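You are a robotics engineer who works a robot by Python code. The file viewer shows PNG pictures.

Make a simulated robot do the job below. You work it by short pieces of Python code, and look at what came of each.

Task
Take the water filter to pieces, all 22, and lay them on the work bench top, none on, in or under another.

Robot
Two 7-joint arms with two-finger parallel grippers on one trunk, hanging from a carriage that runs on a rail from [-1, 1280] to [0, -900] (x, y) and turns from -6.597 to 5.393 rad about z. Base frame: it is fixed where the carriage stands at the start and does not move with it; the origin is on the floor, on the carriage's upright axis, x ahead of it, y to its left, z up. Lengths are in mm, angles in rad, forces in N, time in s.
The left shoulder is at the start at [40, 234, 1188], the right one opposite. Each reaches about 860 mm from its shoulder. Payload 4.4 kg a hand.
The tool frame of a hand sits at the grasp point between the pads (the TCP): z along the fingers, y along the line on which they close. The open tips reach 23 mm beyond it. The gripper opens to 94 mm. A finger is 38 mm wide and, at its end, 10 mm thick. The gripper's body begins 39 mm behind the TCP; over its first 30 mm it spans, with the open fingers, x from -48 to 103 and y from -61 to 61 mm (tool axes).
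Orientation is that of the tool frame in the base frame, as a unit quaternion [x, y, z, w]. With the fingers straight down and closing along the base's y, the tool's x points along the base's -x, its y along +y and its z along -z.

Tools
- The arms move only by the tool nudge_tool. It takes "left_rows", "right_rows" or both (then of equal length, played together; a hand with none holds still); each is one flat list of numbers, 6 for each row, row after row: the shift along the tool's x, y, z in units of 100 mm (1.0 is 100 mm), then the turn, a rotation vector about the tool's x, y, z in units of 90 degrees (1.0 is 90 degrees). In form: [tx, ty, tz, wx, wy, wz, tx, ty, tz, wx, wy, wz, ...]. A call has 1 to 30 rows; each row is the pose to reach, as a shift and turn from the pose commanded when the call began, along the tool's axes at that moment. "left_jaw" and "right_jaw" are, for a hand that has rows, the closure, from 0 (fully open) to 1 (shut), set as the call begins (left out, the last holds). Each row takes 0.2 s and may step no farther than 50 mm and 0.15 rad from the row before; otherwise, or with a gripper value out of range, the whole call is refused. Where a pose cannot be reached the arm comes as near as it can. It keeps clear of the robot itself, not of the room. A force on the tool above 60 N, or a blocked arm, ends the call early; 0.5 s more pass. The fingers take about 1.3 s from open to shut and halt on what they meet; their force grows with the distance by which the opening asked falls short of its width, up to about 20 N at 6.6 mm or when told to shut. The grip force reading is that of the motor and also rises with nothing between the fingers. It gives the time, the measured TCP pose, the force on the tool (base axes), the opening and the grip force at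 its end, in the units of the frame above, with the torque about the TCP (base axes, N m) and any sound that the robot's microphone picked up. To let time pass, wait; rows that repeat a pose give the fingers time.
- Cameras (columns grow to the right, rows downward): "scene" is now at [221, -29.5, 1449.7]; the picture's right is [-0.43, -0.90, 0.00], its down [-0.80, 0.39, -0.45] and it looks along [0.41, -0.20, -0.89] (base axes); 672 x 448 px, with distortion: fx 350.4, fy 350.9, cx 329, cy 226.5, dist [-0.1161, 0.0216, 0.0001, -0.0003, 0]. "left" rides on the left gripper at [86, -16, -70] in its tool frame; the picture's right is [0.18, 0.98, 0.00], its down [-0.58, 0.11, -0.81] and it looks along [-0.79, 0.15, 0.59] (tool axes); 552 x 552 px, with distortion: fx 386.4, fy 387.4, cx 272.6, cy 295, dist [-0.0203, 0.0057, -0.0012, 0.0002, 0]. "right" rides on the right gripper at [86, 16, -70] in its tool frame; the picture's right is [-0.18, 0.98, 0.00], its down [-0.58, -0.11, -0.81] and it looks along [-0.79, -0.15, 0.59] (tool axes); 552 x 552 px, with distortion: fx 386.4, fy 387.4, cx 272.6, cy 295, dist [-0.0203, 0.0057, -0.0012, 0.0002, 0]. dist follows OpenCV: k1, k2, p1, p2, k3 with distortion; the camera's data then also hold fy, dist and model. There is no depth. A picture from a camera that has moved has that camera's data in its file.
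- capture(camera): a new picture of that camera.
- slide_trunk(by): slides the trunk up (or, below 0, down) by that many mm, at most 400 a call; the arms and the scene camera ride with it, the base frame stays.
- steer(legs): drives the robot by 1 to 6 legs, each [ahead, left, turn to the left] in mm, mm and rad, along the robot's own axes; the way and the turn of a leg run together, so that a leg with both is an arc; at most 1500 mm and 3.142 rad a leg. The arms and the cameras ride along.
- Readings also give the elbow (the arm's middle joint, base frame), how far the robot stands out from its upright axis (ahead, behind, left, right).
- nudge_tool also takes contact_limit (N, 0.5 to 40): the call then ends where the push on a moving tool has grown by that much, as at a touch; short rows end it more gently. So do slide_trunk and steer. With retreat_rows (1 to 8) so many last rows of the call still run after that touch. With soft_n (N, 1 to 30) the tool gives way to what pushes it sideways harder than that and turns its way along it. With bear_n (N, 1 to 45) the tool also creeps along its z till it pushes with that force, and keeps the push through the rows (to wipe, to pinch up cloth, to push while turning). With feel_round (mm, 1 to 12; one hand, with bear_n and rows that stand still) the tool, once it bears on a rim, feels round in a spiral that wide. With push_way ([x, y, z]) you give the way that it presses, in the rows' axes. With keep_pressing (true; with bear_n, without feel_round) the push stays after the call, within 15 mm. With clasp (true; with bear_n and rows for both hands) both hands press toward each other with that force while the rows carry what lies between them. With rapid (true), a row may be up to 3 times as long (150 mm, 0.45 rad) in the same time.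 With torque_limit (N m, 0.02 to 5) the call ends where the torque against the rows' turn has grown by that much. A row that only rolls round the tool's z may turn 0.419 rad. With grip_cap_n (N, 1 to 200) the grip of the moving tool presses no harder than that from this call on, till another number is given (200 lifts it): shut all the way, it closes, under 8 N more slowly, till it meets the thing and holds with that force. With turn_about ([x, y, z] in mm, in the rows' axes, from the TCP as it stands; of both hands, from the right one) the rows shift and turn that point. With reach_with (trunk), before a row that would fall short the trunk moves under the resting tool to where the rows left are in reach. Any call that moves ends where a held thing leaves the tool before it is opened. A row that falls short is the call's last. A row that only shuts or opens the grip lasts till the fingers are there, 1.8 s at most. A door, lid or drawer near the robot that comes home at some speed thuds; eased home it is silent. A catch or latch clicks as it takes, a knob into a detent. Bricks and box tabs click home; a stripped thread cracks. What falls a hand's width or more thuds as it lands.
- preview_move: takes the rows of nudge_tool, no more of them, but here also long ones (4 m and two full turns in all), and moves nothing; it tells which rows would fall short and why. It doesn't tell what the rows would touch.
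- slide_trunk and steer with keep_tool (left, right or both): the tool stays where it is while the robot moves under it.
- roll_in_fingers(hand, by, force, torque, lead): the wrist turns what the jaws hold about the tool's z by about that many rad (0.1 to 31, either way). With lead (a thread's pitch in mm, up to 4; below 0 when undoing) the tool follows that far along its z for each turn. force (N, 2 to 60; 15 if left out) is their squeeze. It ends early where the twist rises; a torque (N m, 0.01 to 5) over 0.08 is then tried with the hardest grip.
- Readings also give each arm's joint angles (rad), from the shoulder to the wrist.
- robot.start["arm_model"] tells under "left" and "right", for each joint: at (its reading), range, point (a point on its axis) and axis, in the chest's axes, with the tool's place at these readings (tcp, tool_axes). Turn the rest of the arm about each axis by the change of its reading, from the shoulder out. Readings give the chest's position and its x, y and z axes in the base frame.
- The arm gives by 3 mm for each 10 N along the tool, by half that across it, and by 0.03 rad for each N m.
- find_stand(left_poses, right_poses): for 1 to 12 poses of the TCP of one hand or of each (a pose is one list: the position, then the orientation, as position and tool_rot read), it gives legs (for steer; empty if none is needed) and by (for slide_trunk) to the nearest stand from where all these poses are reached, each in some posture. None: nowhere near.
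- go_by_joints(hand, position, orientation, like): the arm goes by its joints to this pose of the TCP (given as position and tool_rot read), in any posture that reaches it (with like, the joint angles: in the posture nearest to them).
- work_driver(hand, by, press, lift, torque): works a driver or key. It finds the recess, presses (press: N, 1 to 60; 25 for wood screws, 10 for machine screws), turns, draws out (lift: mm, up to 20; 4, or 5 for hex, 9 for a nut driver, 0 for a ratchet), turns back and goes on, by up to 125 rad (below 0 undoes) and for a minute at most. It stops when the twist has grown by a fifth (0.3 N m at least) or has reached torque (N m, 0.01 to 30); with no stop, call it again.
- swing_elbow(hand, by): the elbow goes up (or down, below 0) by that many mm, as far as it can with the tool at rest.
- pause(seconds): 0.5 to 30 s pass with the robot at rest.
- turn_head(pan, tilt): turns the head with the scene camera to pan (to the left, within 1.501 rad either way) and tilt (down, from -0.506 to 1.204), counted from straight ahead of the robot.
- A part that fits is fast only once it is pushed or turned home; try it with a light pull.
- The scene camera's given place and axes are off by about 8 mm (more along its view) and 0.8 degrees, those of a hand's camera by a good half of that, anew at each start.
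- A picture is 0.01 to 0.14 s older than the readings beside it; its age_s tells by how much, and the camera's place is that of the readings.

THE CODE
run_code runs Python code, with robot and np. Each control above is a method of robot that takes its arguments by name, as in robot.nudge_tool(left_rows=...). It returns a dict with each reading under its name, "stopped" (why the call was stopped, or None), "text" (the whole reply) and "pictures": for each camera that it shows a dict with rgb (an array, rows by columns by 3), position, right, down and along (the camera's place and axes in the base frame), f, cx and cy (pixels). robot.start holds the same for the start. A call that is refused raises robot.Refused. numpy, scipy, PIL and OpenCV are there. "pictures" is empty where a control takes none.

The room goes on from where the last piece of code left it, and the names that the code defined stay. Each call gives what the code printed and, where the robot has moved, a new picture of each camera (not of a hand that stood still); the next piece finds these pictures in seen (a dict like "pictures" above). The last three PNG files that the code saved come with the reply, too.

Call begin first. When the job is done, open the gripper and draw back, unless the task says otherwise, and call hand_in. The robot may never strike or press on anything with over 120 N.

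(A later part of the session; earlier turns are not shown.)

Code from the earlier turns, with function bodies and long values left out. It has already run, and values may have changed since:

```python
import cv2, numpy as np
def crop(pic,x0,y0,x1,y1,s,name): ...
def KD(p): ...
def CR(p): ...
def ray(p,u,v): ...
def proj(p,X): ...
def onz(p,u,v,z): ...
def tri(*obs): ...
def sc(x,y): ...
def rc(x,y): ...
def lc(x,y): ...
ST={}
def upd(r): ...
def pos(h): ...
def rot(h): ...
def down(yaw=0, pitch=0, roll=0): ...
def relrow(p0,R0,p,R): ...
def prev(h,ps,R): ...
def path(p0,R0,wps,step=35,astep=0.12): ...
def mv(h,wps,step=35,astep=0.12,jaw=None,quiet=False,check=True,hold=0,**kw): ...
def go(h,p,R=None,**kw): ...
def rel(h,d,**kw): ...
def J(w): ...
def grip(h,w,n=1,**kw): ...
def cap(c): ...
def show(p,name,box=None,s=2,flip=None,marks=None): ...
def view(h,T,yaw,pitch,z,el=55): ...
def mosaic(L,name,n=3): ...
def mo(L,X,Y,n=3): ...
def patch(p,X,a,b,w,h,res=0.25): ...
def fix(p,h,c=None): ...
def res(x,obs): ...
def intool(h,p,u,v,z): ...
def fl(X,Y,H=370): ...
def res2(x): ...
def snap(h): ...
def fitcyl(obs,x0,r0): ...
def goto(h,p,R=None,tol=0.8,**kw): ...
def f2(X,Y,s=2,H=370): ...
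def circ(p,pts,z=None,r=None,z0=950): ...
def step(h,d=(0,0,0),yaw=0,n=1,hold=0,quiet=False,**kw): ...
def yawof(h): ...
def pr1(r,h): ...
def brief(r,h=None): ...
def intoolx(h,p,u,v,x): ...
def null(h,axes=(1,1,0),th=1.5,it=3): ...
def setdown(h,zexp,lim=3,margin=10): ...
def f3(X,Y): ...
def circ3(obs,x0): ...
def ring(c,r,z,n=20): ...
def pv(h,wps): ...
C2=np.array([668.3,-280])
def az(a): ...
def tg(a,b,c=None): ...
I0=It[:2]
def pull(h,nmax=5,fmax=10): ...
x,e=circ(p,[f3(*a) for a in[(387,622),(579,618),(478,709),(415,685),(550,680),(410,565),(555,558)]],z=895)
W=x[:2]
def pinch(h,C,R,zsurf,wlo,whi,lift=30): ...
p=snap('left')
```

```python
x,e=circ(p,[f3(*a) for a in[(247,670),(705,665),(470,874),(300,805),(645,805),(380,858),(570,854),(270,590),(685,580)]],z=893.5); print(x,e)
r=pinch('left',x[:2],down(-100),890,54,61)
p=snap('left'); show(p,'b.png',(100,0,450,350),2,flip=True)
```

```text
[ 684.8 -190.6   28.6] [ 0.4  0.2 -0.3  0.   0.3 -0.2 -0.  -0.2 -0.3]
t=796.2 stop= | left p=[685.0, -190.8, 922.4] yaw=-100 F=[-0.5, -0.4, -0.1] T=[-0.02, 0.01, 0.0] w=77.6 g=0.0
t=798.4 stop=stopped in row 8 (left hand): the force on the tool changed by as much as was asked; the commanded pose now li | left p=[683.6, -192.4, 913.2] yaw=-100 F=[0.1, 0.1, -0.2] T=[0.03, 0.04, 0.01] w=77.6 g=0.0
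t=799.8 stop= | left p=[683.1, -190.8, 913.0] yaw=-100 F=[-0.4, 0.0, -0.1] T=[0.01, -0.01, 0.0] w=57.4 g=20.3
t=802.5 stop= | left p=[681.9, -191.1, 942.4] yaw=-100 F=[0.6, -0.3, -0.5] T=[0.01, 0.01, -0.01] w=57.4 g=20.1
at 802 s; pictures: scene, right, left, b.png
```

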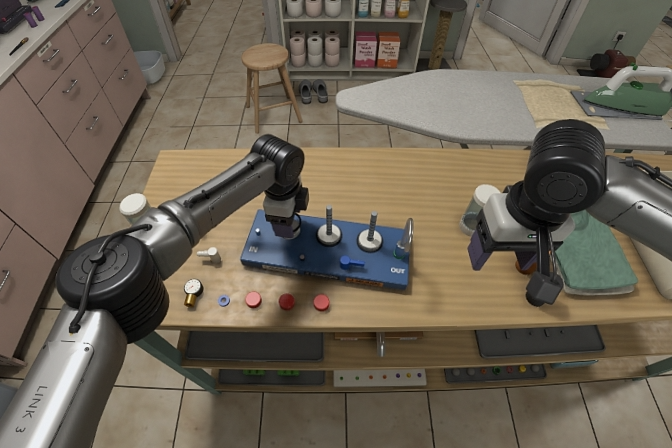

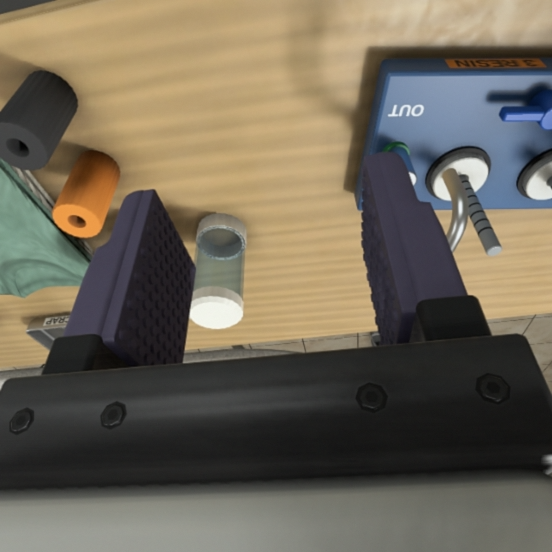

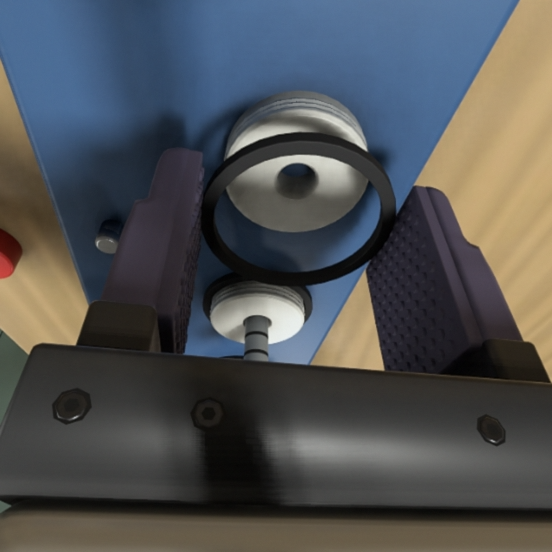

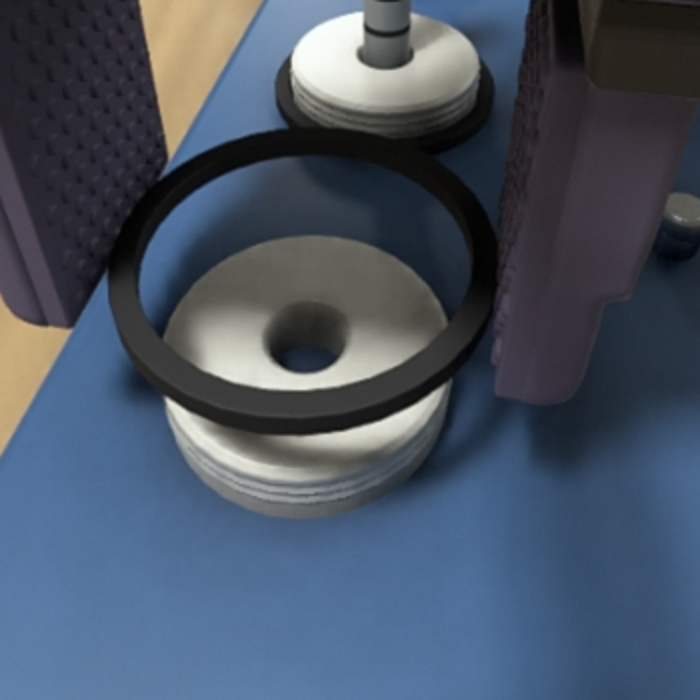

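```python
r=mv('left',[([670,-170,1000],None),([570,0,1010],down(-90)),([560,155,1000],down(-90))],quiet=True,step=25)
r=upd(robot.slide_trunk(by=-30))
r=goto('left',[560,155,930],down(-90))
p=snap('left'); show(p,'a.png',(0,0,552,370),1.5,flip=True,marks=ring([560,155],29,860))
r=goto('left',[560,155,897],down(-90))
setdown('left',883,lim=2)
grip('left',72,n=3)
r=go('left',pos('left')+[0,0,70],None,step=15)
p=snap('left'); show(p,'b.png',(0,0,552,370),1.5,flip=True)
```

```text
t=809.6 stop= | left p=[560.0, 154.6, 931.6] yaw=-90 F=[0.3, -0.2, -0.5] T=[-0.01, 0.0, -0.02] w=57.4 g=19.9
t=811.3 stop= | left p=[558.9, 155.0, 896.3] yaw=-90 F=[-0.6, -0.1, 0.5] T=[0.03, -0.01, 0.02] w=57.4 g=19.9
t=813.9 stop=stopped in row 8 (left hand): the force on the tool changed by as much as was asked; the commanded pose now li | left p=[561.2, 155.3, 882.6] yaw=-90 F=[-0.4, -0.3, 1.0] T=[-0.03, -0.02, 0.0] w=57.4 g=19.6
t=815.0 stop= | left p=[561.2, 155.3, 882.7] yaw=-90 F=[-0.1, -0.4, -0.7] T=[0.0, 0.0, 0.01] w=72.4 g=0.1
t=816.4 stop= | left p=[560.2, 154.6, 953.9] yaw=-90 F=[0.3, -0.5, 0.2] T=[-0.03, 0.0, 0.0] w=72.4 g=0.2
at 816 s; pictures: scene, right, left, a.png, b.png
```

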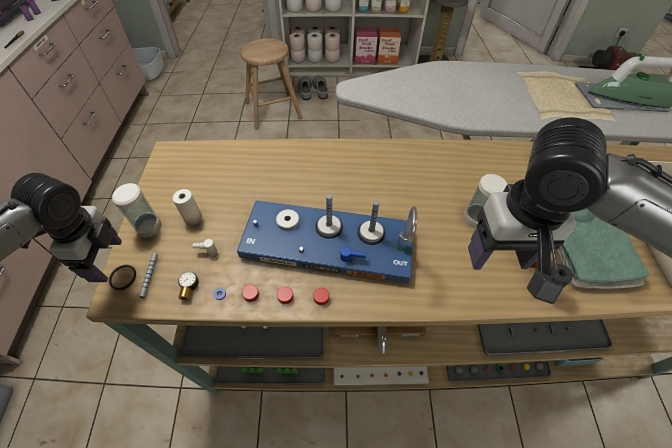

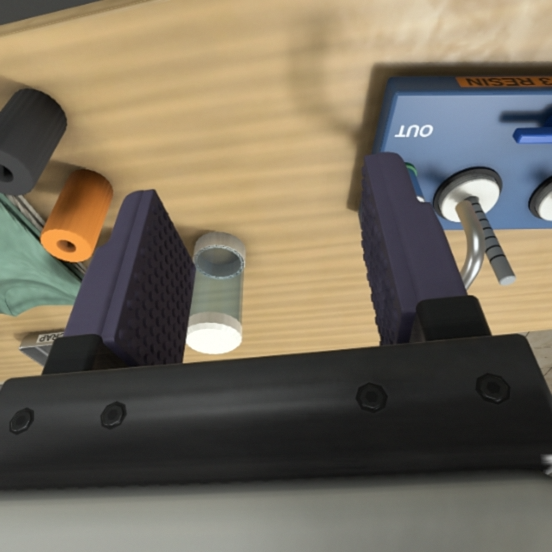

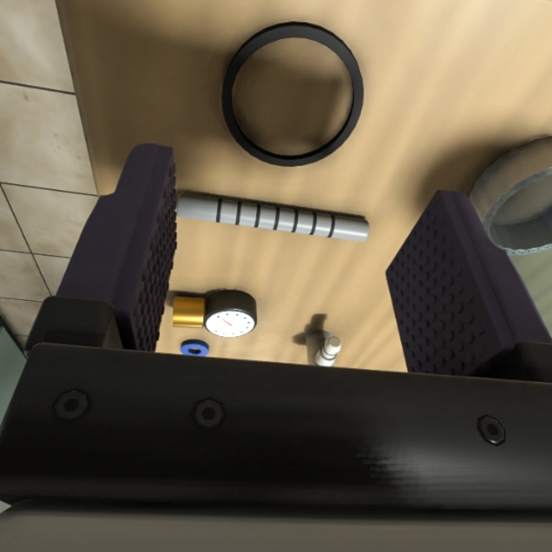

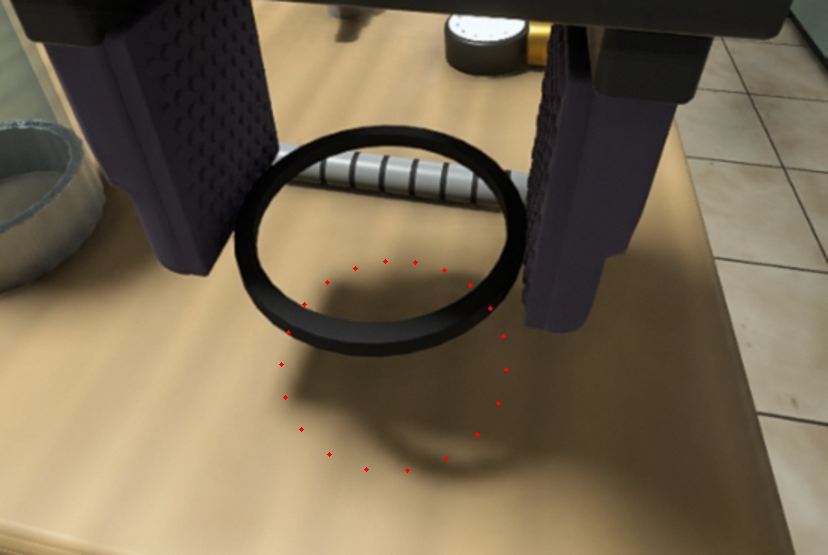

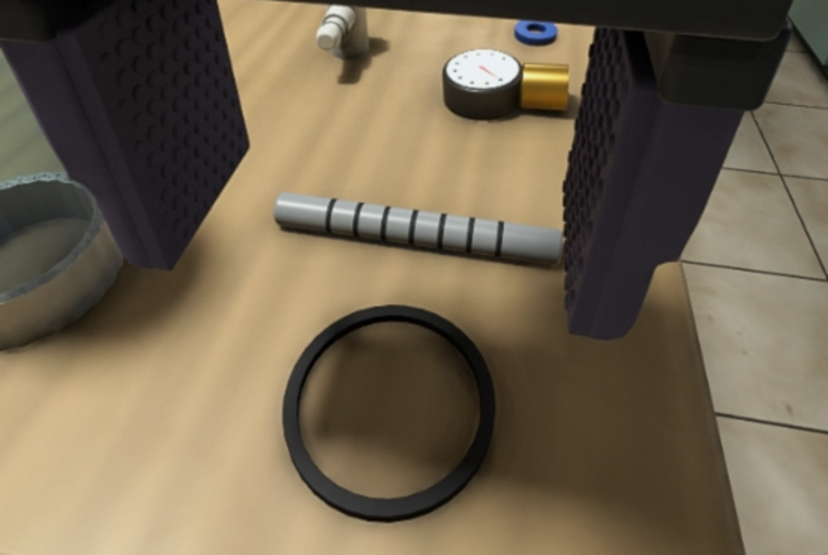

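```python
r=mv('left',[([540,100,1060],down(-60)),([540,0,1080],down(10))],quiet=True,jaw=J(36))
r=mv('left',[([600,-120,1090],down(115,0)),([620,-190,1040],down(120,-75))],quiet=True)
r=goto('left',[*(C2-60*az(-60)),990],down(120,-75))
p=snap('left'); show(p,'a.png',(100,0,450,350),3,marks=ring(C2,5.5,992,10)+ring(C2,29,893))
print(ST['left_elbow'],ST['left_joint angles'],ST['chest position'])
```

```text
t=828.0 stop= | left p=[636.0, -227.3, 989.5] yaw=119 F=[0.3, -0.1, -0.2] T=[-0.01, 0.01, 0.03] w=36.3 g=0.1
[313.4, 123.2, 1029.9] [0.923, 0.546, -1.087, 1.504, 1.676, -0.41, 2.459] [1.1, -284.5, 1219.3]
at 828 s; pictures: scene, left, a.png
```

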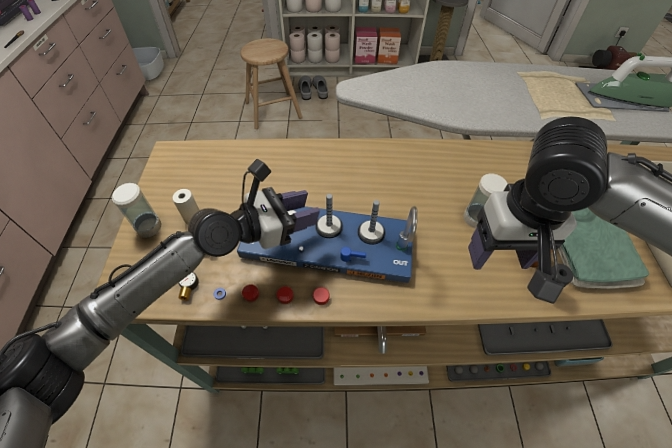

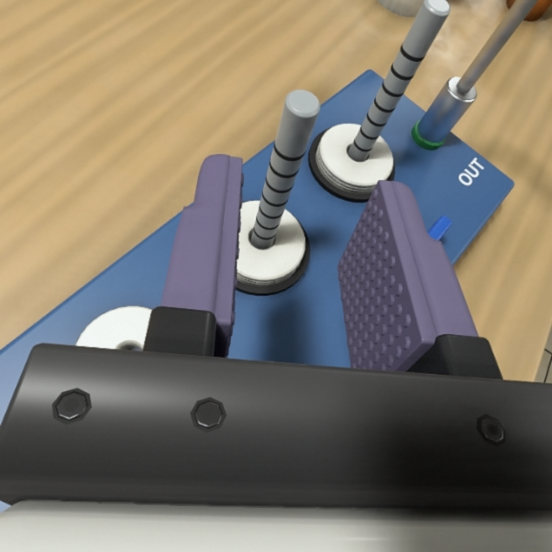

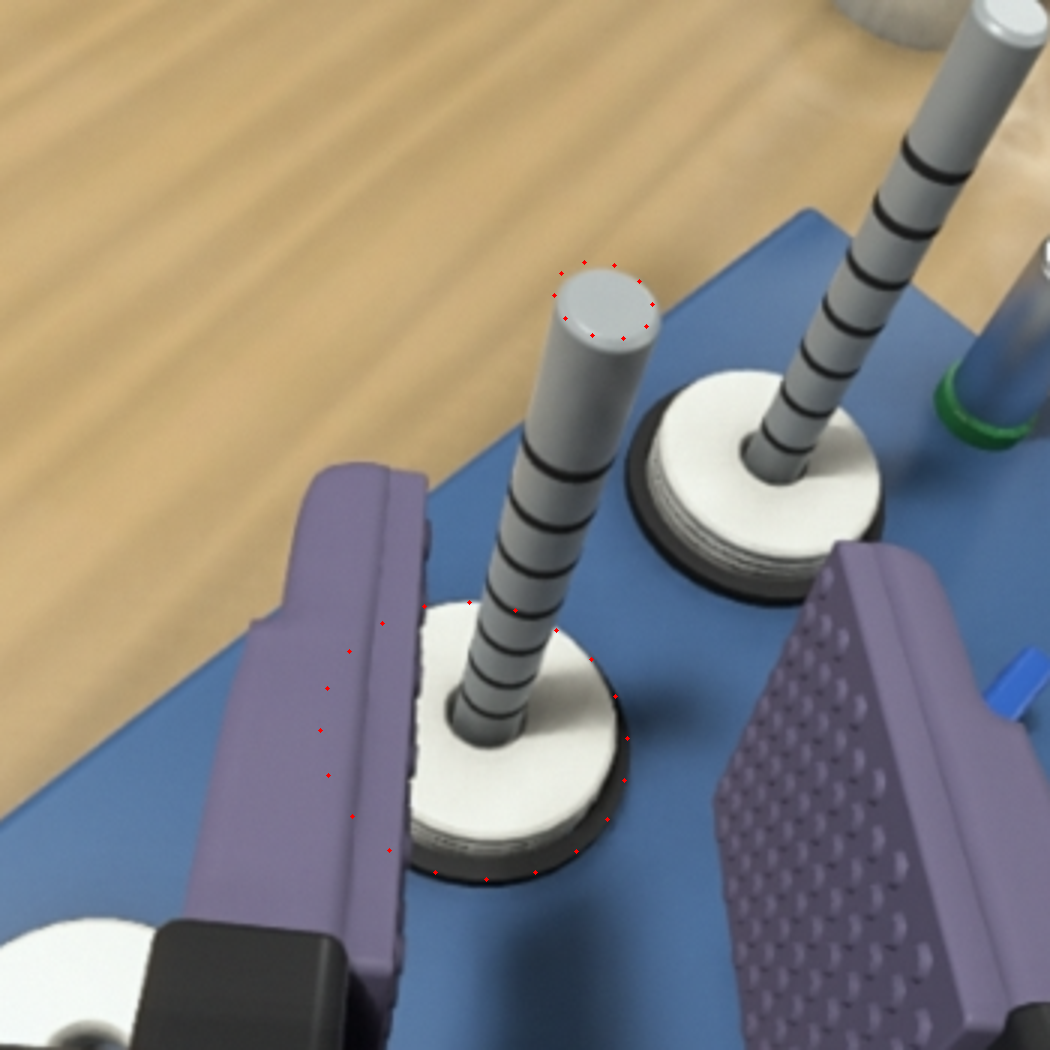

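```python
r=goto('left',[*(C2-20.5*az(-60)),981],down(120,-75),contact_limit=3)
assert not r['stopped']
grip('left',0,n=2)
assert 9<ST['left_width']<13
axis_t=rot('left').inv().apply([0,0,1.])
r=upd(robot.slide_trunk(by=50,contact_limit=3)); brief(r,'left')
assert not r['stopped']
p=snap('left'); show(p,'a.png',(100,0,450,350),2)
r=mv('left',[([620,-170,1100],down(115,-70)),([600,-80,1110],down(110,-50)),([570,0,1100],down(70,15))],quiet=True,step=25,astep=0.1)
r=mv('left',[([530,60,1020],down(0,15))],quiet=True,step=25,astep=0.1)
r=upd(robot.slide_trunk(by=-50))
r=goto('left',[525,60,910],down(0,15))
print(rot('left').apply(axis_t)*100)
```

```text
t=831.5 stop= | left p=[658.7, -263.2, 981.2] yaw=118 F=[-0.2, -0.5, 1.2] T=[0.01, 0.01, 0.01] w=36.3 g=0.0
t=832.6 stop= | left p=[658.5, -263.4, 981.2] yaw=119 F=[-0.5, 0.2, 1.1] T=[-0.03, 0.09, 0.01] w=10.3 g=20.2
t=836.4 stop= | left p=[658.4, -261.9, 1031.4] yaw=118 F=[0.4, 0.2, -0.4] T=[0.01, 0.0, 0.02] w=10.3 g=19.7
t=847.6 stop= | left p=[524.4, 62.1, 910.8] yaw=-0 F=[-0.5, 0.8, -0.6] T=[0.0, 0.01, -0.02] w=10.3 g=19.9
[-100.    -0.5   -0.6]
at 848 s; pictures: scene, left, a.png
```

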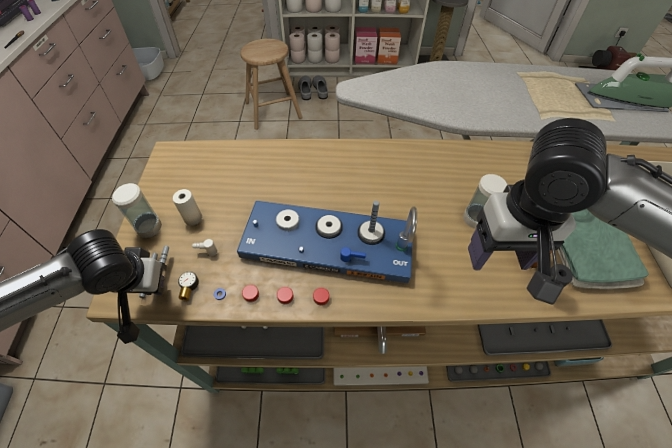

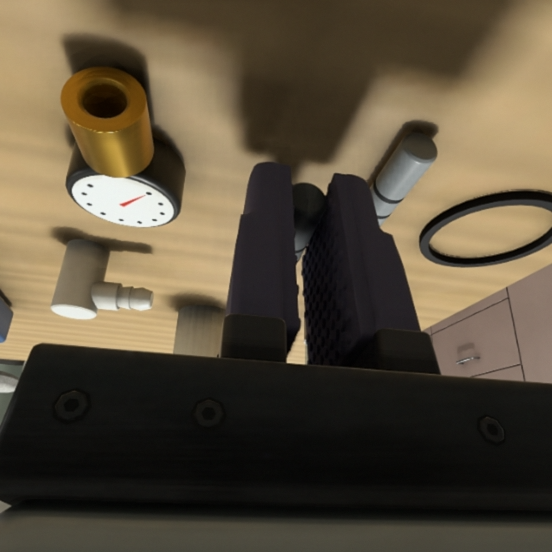

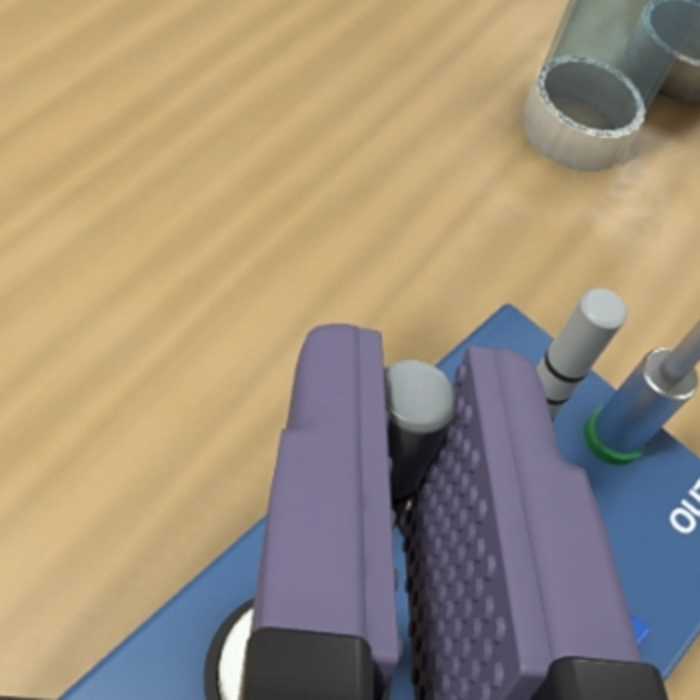

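```python
setdown('left',887,lim=2)
grip('left',15,n=4)
grip('left',24,n=4)
r=go('left',pos('left')+[0,0,25],None,step=5)
r=go('left',pos('left')+[-10,0,70],None)
a=snap('left'); show(a,'a.png',(0,0,552,370),1.5,flip=True)
VV=np.array([593.6,-311.5])
r=mv('left',[([520,-100,1040],down(-20)),([540,-290,1010],down(-30))],quiet=True,jaw=J(46))
w1=snap('left')
r=mv('left',[([597,-290,1000],down(-100))],quiet=True)
w2=snap('left')
show(w1,'b.png',(100,0,450,350),3,flip=True); show(w2,'c.png',(100,0,450,350),3,flip=True)
```

```text
t=850.2 stop=stopped in row 7 (left hand): the force on the tool changed by as much as was asked; the commanded pose now li | left p=[524.3, 60.9, 887.4] yaw=0 F=[0.0, 0.2, 0.4] T=[-0.01, 0.0, 0.0] w=10.3 g=20.0
t=851.7 stop= | left p=[524.2, 60.9, 887.4] yaw=0 F=[-0.2, 0.4, -0.4] T=[0.0, -0.02, -0.03] w=14.5 g=0.1
t=853.1 stop= | left p=[524.2, 60.9, 887.4] yaw=0 F=[0.2, 0.2, -0.1] T=[0.02, -0.02, 0.02] w=23.9 g=0.1
t=854.4 stop= | left p=[526.0, 61.1, 912.5] yaw=0 F=[-0.5, 0.1, 0.6] T=[0.01, 0.03, 0.02] w=23.9 g=0.0
t=855.5 stop= | left p=[513.5, 60.3, 984.4] yaw=0 F=[-0.9, -0.5, 0.8] T=[-0.01, 0.02, 0.01] w=23.9 g=0.1
at 861 s; pictures: scene, left, a.png, b.png, c.png
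```

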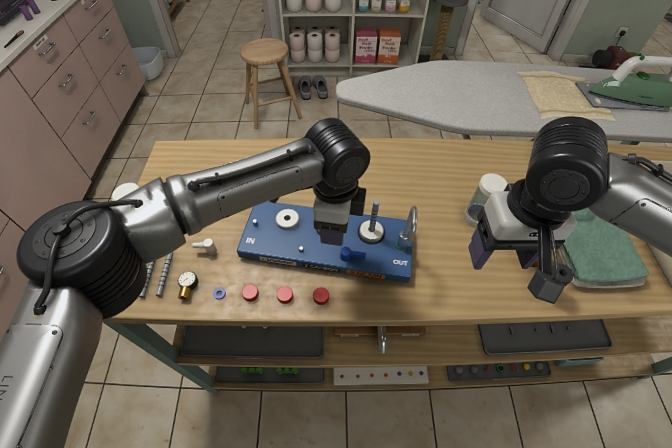

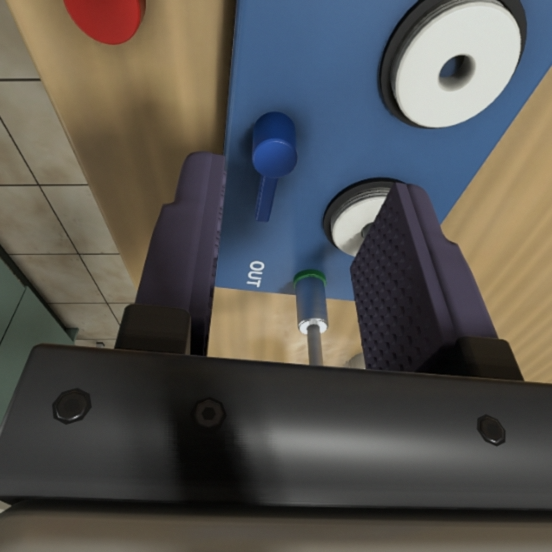

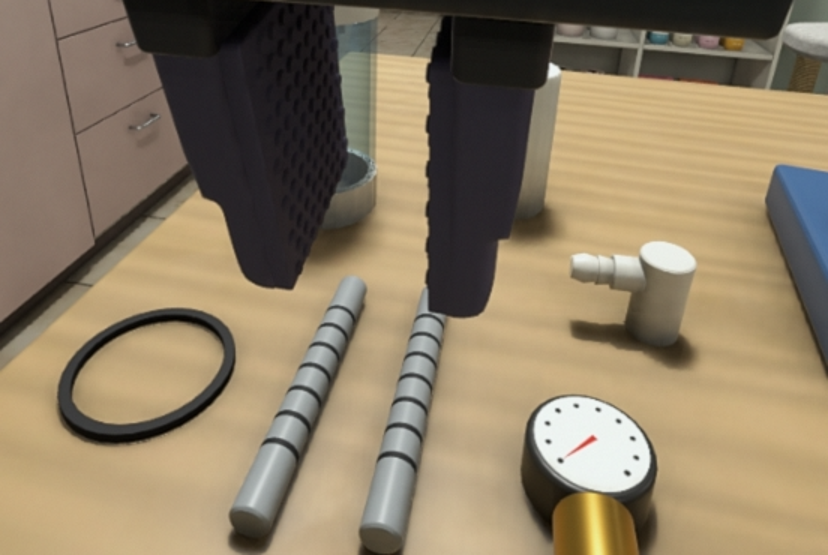

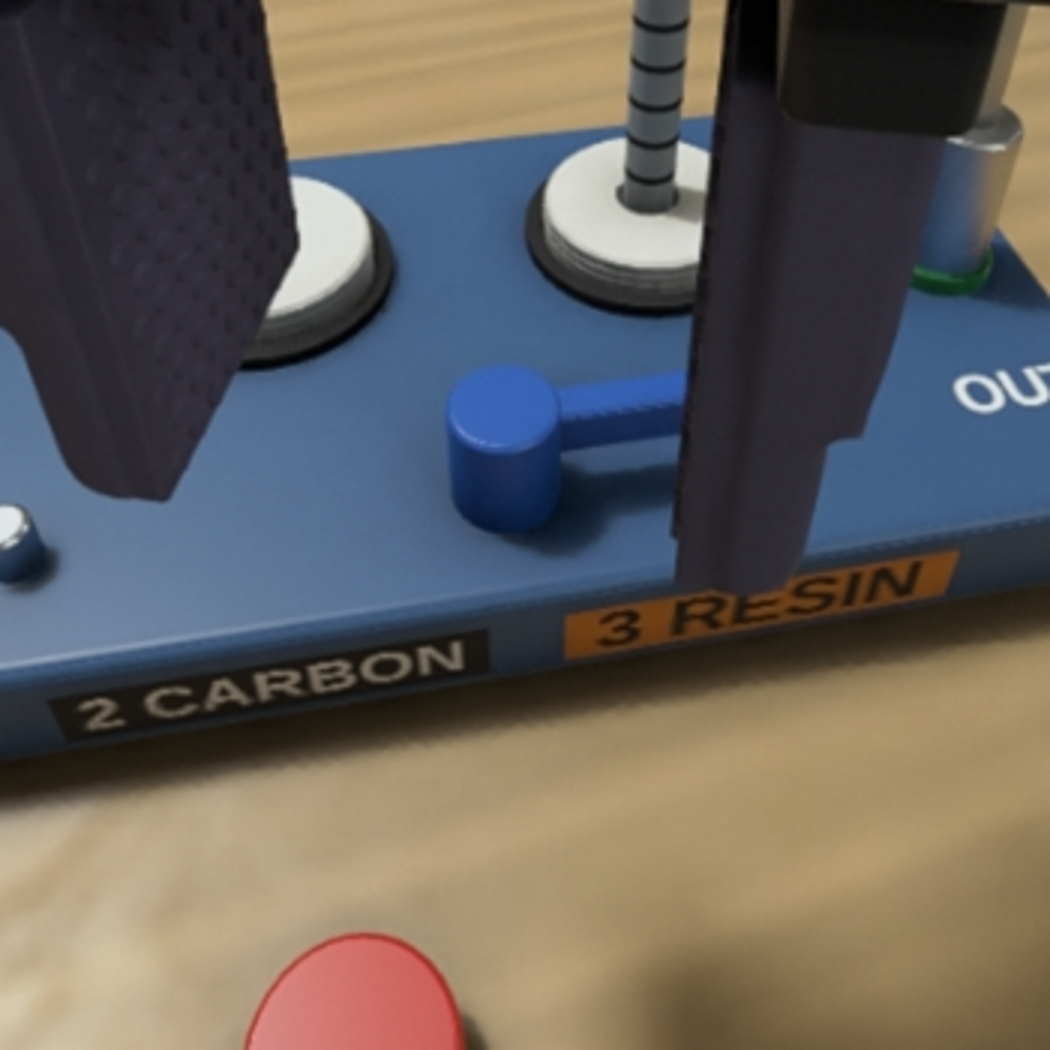

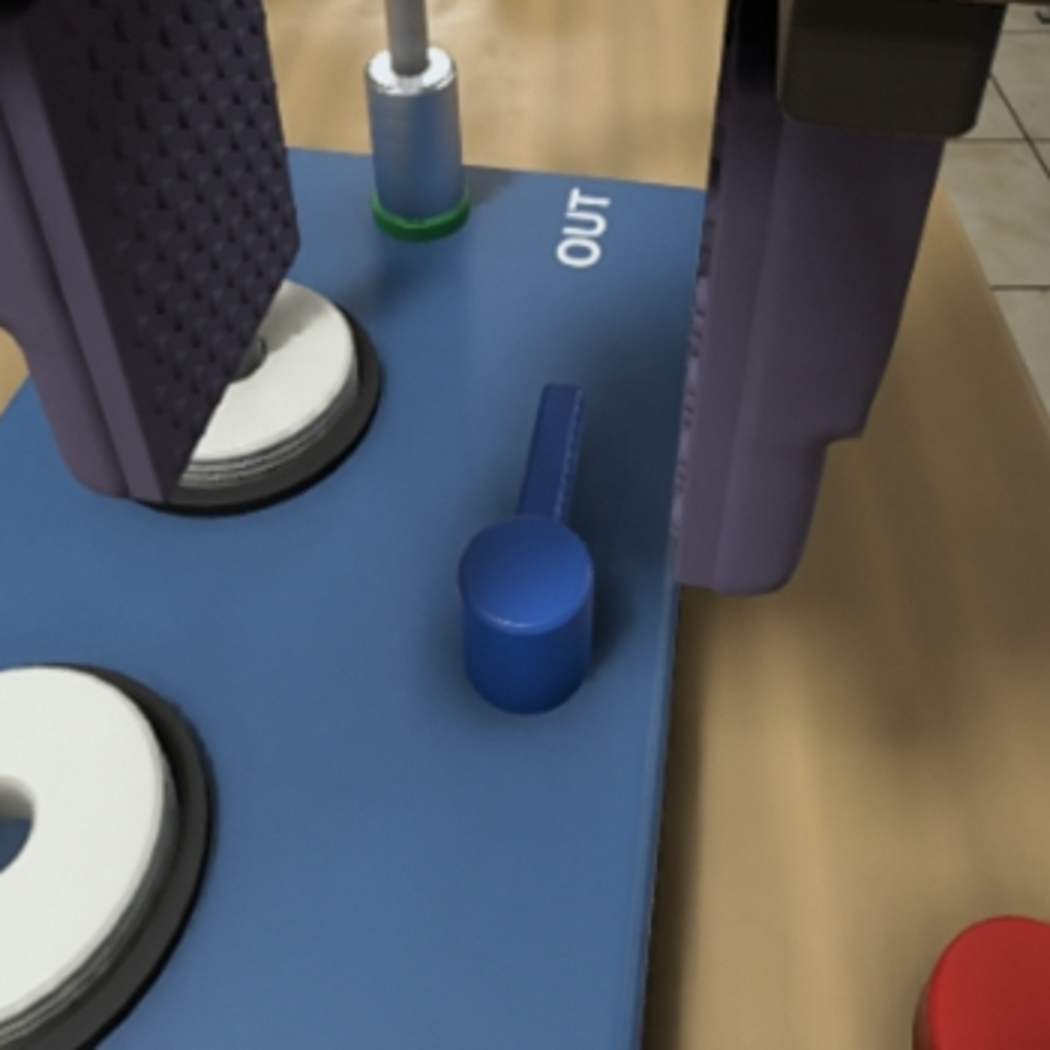

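```python
Vt,e=tri((w1,*f3(503,408)),(w2,*f3(526,574))); print(Vt,e)
VV=Vt[:2]
r=goto('left',[*VV,975],down(-100,0),jaw=J(40))
r=goto('left',[*VV,918],down(-100,0),contact_limit=3)
assert not r['stopped']
grip('left',0,n=2)
brief(null('left'),'left')
pull('left',nmax=4,fmax=8)
```

```text
[ 593.8 -311.1  915.8] [1. 1.]
t=862.7 stop= | left p=[593.5, -312.1, 974.9] yaw=-100 F=[-1.2, -0.3, -0.4] T=[0.0, 0.0, -0.02] w=39.3 g=0.1
t=866.6 stop= | left p=[594.9, -311.1, 916.8] yaw=-100 F=[0.1, -0.1, -0.4] T=[0.02, 0.01, -0.01] w=39.3 g=0.1
t=867.8 stop= | left p=[593.7, -310.8, 917.5] yaw=-100 F=[-1.3, -0.2, 0.8] T=[0.05, 0.04, 0.0] w=20.2 g=20.2
t=870.2 stop= | left p=[593.7, -310.8, 917.5] yaw=-100 F=[0.2, -0.5, 0.1] T=[0.02, 0.01, 0.0] w=20.2 g=19.8
left yaw -100.0 p [593.7, -310.8, 917.5] F [2.3, -1.2, -2.5] Tz 0.00 w 20.2  
left yaw -100.0 p [593.7, -310.8, 917.5] F [1.3, 0.4, -2.6] Tz -0.01 w 20.2  
left yaw -100.0 p [593.7, -310.8, 917.5] F [2.5, -1.3, -5.6] Tz 0.02 w 20.2  
left yaw -100.0 p [594.7, -311.7, 921.2] F [-0.4, 0.4, -0.7] Tz 0.02 w 20.2  ['heard: pop']
at 875 s; pictures: scene, left
```

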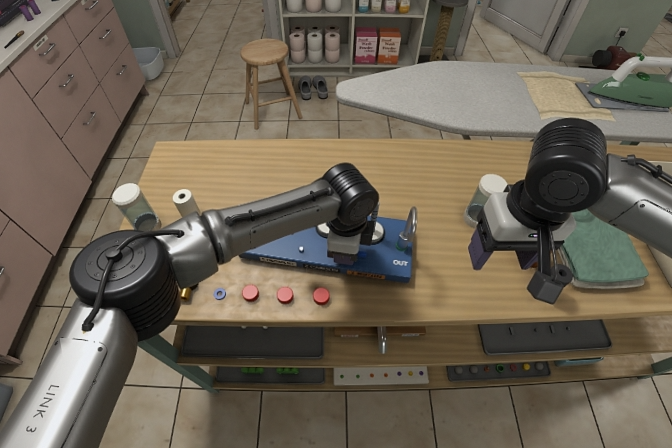

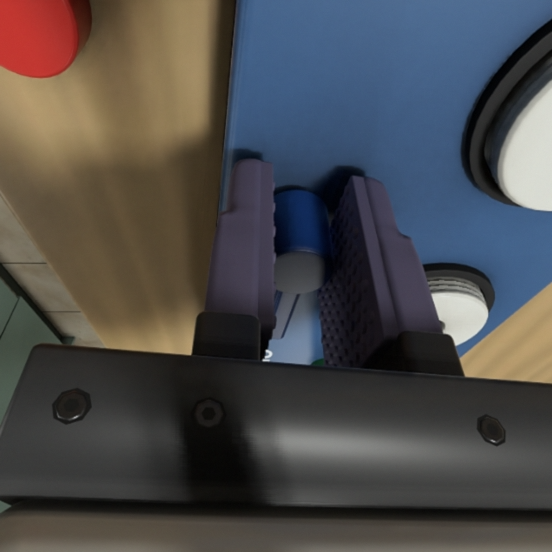

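```python
r=step('left',(0,0,32),n=10,contact_limit=4)
p=snap('left'); show(p,'a.png',(0,0,552,370),1.5,flip=True)
r=mv('left',[([518,-322,953],down(-95)),([517,-322,910],down(-95))],quiet=True,step=15)
r=goto('left',[517,-322,900],down(-95))
setdown('left',887.5,lim=2)
grip('left',26,n=3)
grip('left',38,n=3)
r=go('left',pos('left')+[0,0,60],None,step=10)
p=snap('left'); show(p,'b.png',(0,0,552,370),1.5,flip=True)
r=mv('left',[([560,-270,990],down(-100)),([668,-280,980],down(-100))],quiet=True,step=25,jaw=J(78))
r=goto('left',[668,-280,962],down(-100))
p=snap('left'); show(p,'c.png',(100,0,450,350),3,flip=True,marks=ring([668,-280],29,893.5))
```

```text
t=877.5 stop= | left p=[593.9, -311.7, 952.1] yaw=-100 F=[0.3, 0.8, -0.5] T=[0.03, -0.03, -0.01] w=20.2 g=20.0
t=881.4 stop= | left p=[518.2, -320.3, 900.8] yaw=-95 F=[-0.3, -0.3, 1.2] T=[-0.01, -0.02, -0.03] w=20.2 g=19.6
t=884.0 stop=stopped in row 8 (left hand): the force on the tool changed by as much as was asked; the commanded pose now li | left p=[518.0, -320.3, 887.7] yaw=-95 F=[-0.1, 0.7, 0.5] T=[0.0, 0.0, -0.01] w=20.2 g=20.0
t=885.1 stop= | left p=[516.7, -319.8, 886.6] yaw=-95 F=[0.5, -0.5, 0.3] T=[0.01, -0.01, 0.02] w=25.9 g=0.0
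t=886.3 stop= | left p=[516.7, -319.8, 886.6] yaw=-95 F=[0.1, 0.2, -0.1] T=[0.02, -0.03, 0.0] w=38.2 g=0.0
t=887.9 stop= | left p=[517.4, -322.0, 946.0] yaw=-95 F=[1.0, -0.8, 1.0] T=[0.0, -0.01, -0.02] w=38.2 g=0.1
t=892.0 stop= | left p=[668.1, -279.1, 964.2] yaw=-100 F=[0.5, -0.8, 0.1] T=[0.03, 0.01, 0.01] w=78.4 g=0.0
at 892 s; pictures: scene, left, a.png, b.png, c.png
```

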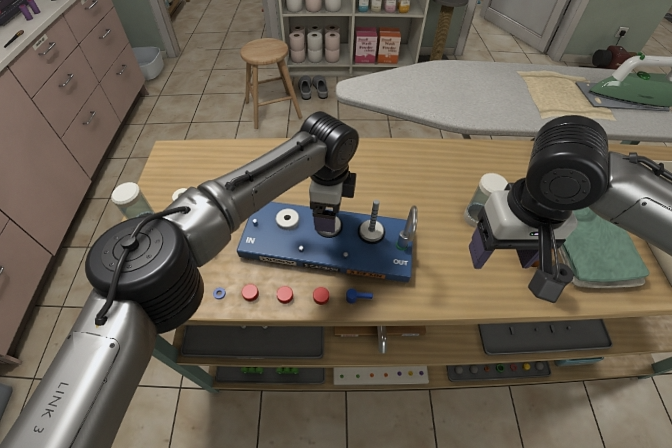

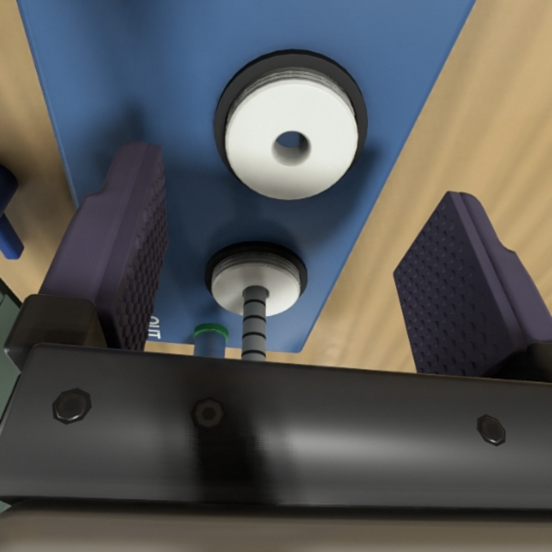

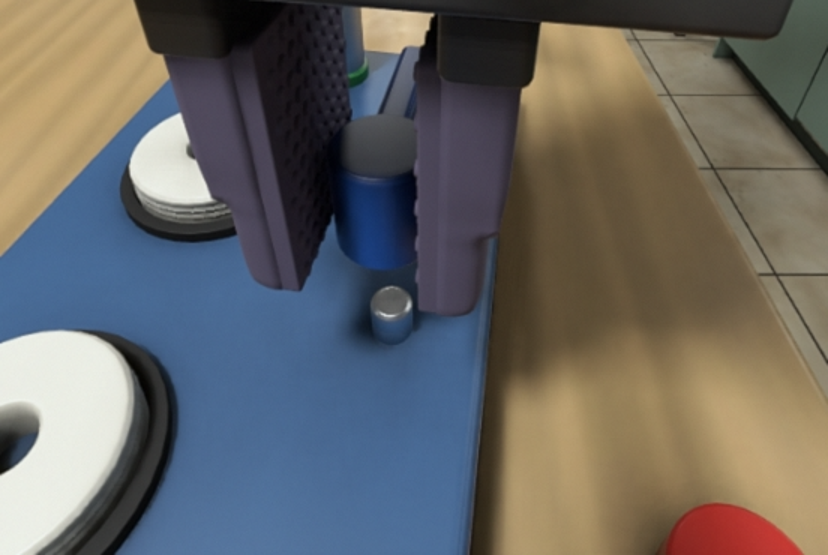

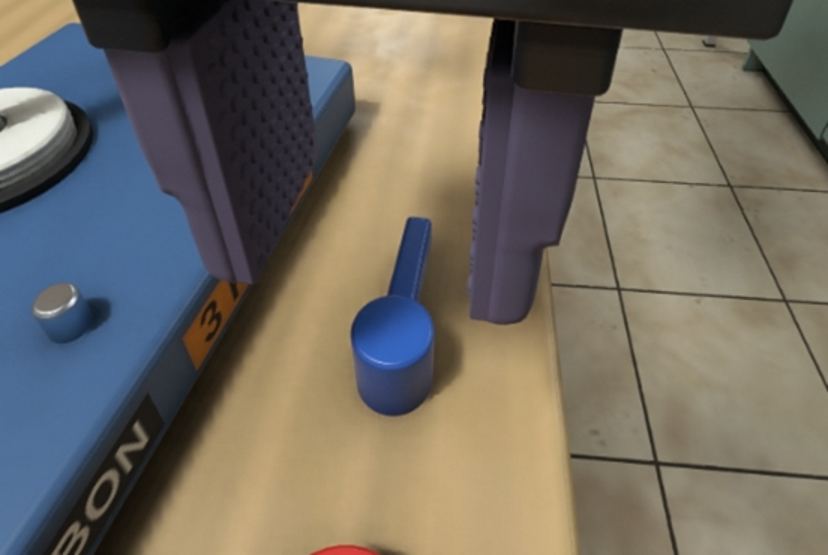

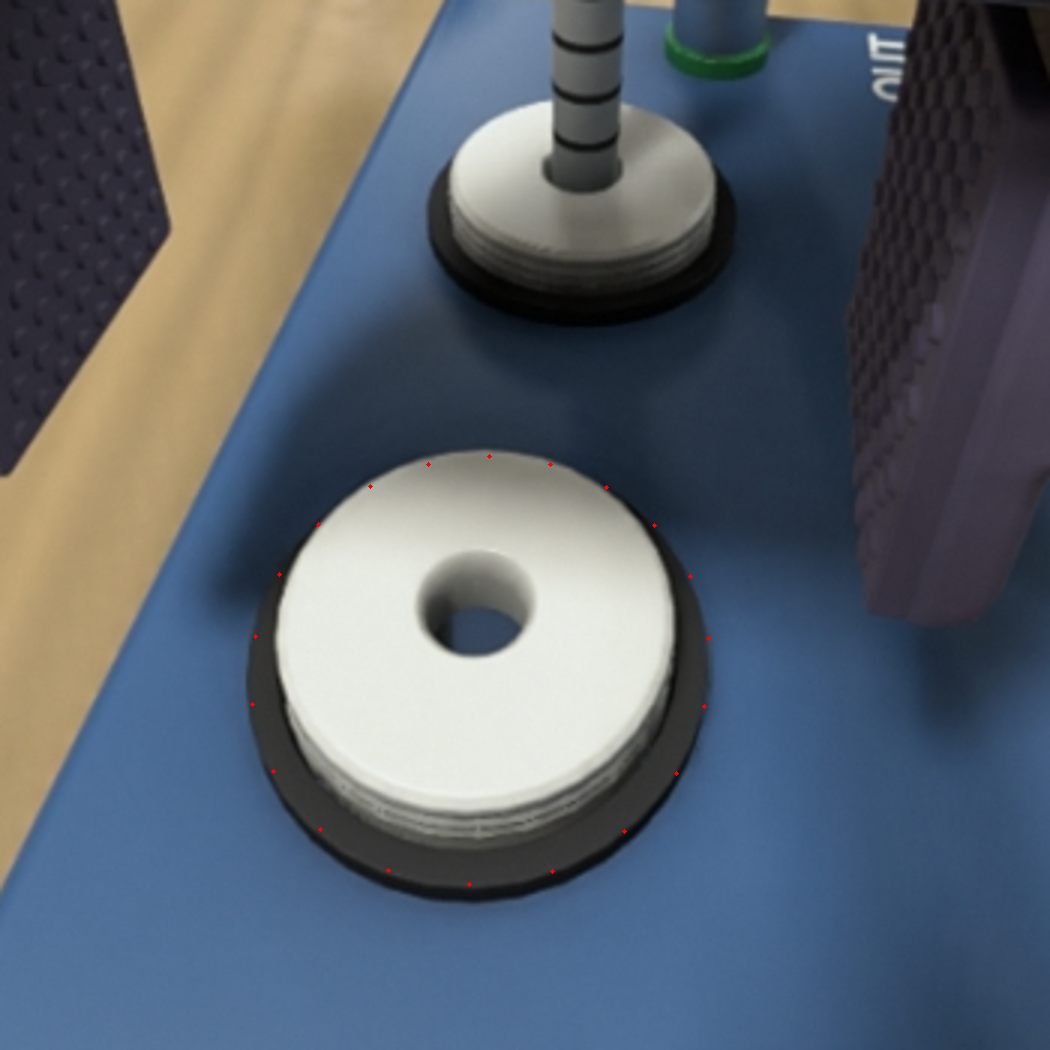

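```python
r=pinch('left',[668.2,-279.7],down(-100),890,54,61)
assert not r['stopped']
r=mv('left',[([670,-260,990],None),([660,-170,1010],down(-10))],quiet=True,step=25)
r=mv('left',[([690,-55,1010],down(85))],quiet=True,step=25)
r=upd(robot.slide_trunk(by=-30))
r=goto('left',[695,-54,940],down(85))
p=snap('left'); show(p,'a.png',(0,0,552,370),2,flip=True,marks=ring([695,-54],29,860))
```

```text
t=893.9 stop= | left p=[668.9, -280.3, 922.4] yaw=-100 F=[0.0, 0.2, 0.0] T=[-0.03, 0.01, -0.03] w=78.4 g=0.1
t=895.8 stop=stopped in row 7 (left hand): the force on the tool changed by as much as was asked; the commanded pose now li | left p=[668.7, -280.5, 912.9] yaw=-100 F=[1.0, 0.3, 0.8] T=[0.02, 0.03, 0.0] w=78.2 g=0.1
t=897.0 stop= | left p=[669.1, -281.1, 914.1] yaw=-100 F=[-3.4, 0.2, 0.7] T=[-0.01, 0.01, -0.04] w=57.5 g=19.6
t=898.2 stop=the force on the tool changed by as much as was asked; the commanded pose is now the measured one | left p=[668.8, -281.4, 916.0] yaw=-100 F=[-2.1, -0.5, 0.1] T=[0.02, 0.08, -0.01] w=57.5 g=19.8
Traceback (most recent call last):
  File "code75", line 3, in <module>
    assert not r['stopped']
           ^^^^^^^^^^^^^^^^
AssertionError
at 898 s; pictures: scene, right, left
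```

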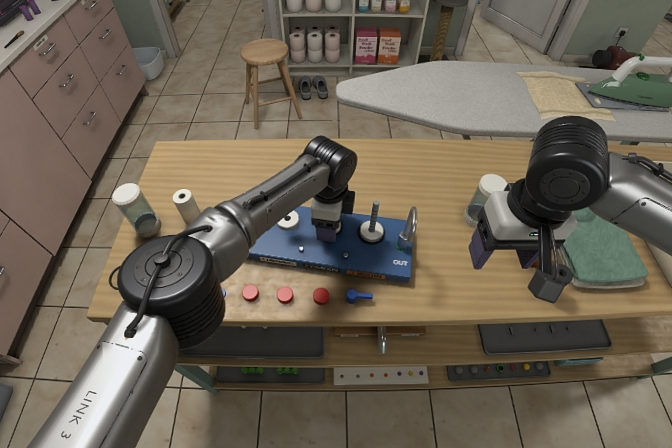

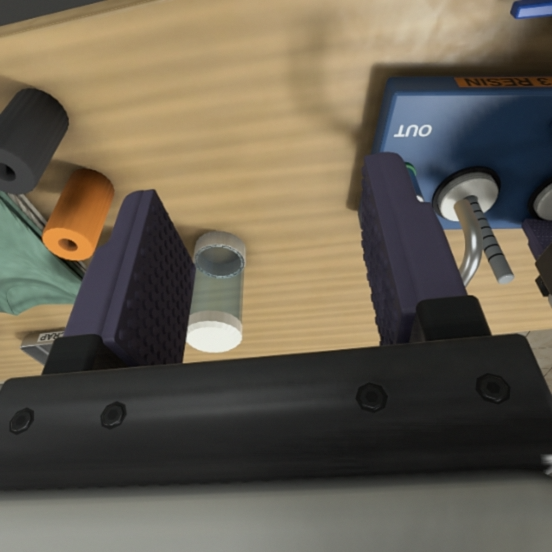

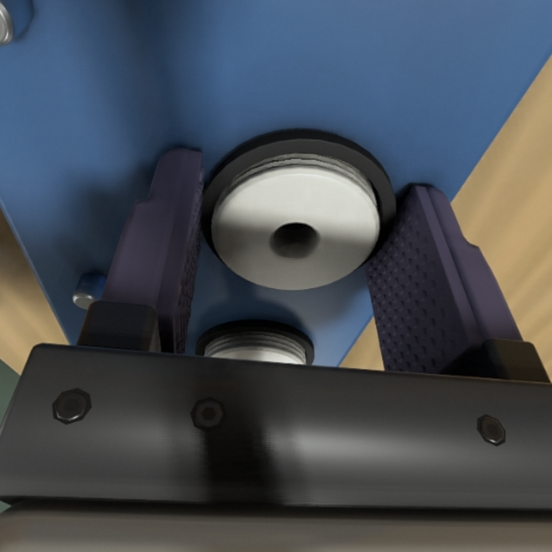

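```python
r=step('left',(-1.2,0,0),hold=3)
brief(null('left',th=1.0),'left')
r=upd(robot.slide_trunk(by=28,contact_limit=4)); brief(r,'left')
```

```text
t=899.1 stop= | left p=[668.7, -281.3, 916.0] yaw=-100 F=[-1.3, -0.1, 0.7] T=[0.02, 0.01, -0.03] w=57.5 g=20.2
t=899.7 stop= | left p=[668.7, -281.4, 916.0] yaw=-100 F=[-0.3, 0.7, 0.3] T=[0.0, 0.03, -0.01] w=57.5 g=19.9
t=902.2 stop= | left p=[668.6, -279.4, 944.1] yaw=-100 F=[-0.7, 0.1, 0.2] T=[0.0, -0.01, -0.03] w=57.5 g=20.2
at 902 s; pictures: scene, right, left
```

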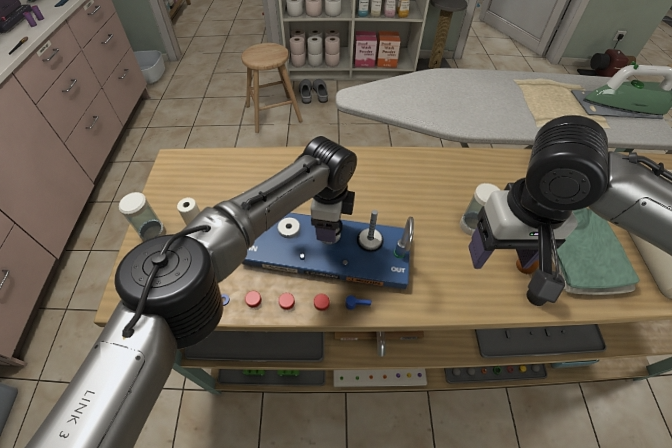

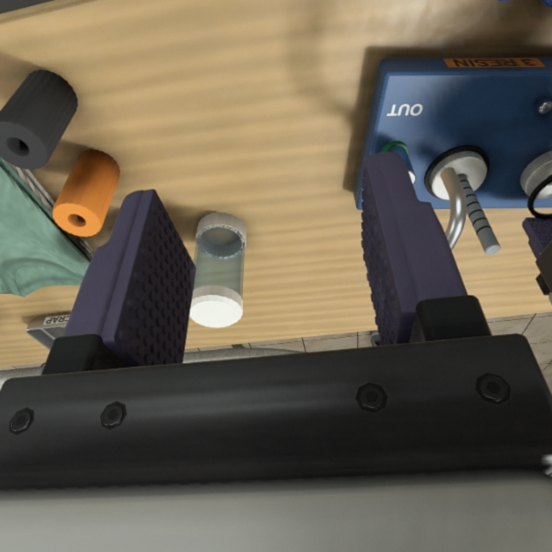

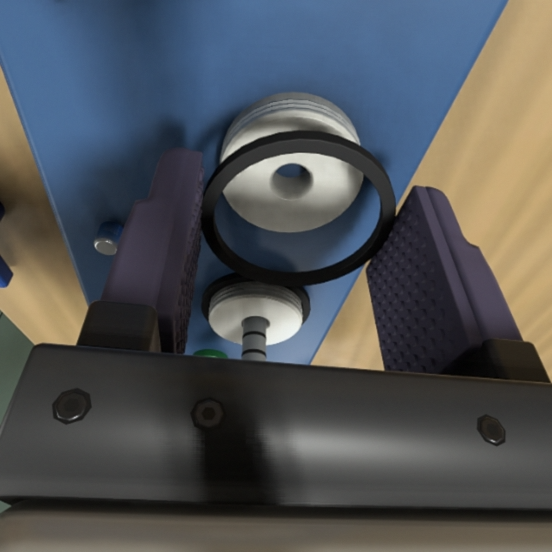

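```python
r=mv('left',[([670,-260,990],None),([660,-170,1010],down(-10))],quiet=True,step=25)
r=mv('left',[([690,-55,1010],down(85))],quiet=True,step=25)
r=upd(robot.slide_trunk(by=-30))
r=goto('left',[695,-54,940],down(85))
p=snap('left'); show(p,'a.png',(0,0,552,370),2,flip=True,marks=ring([695,-54],29,860))
```

```text
t=912.3 stop= | left p=[695.4, -54.7, 940.9] yaw=85 F=[0.1, 0.4, -1.0] T=[-0.01, 0.0, 0.0] w=57.5 g=19.7
at 912 s; pictures: scene, right, left, a.png
```

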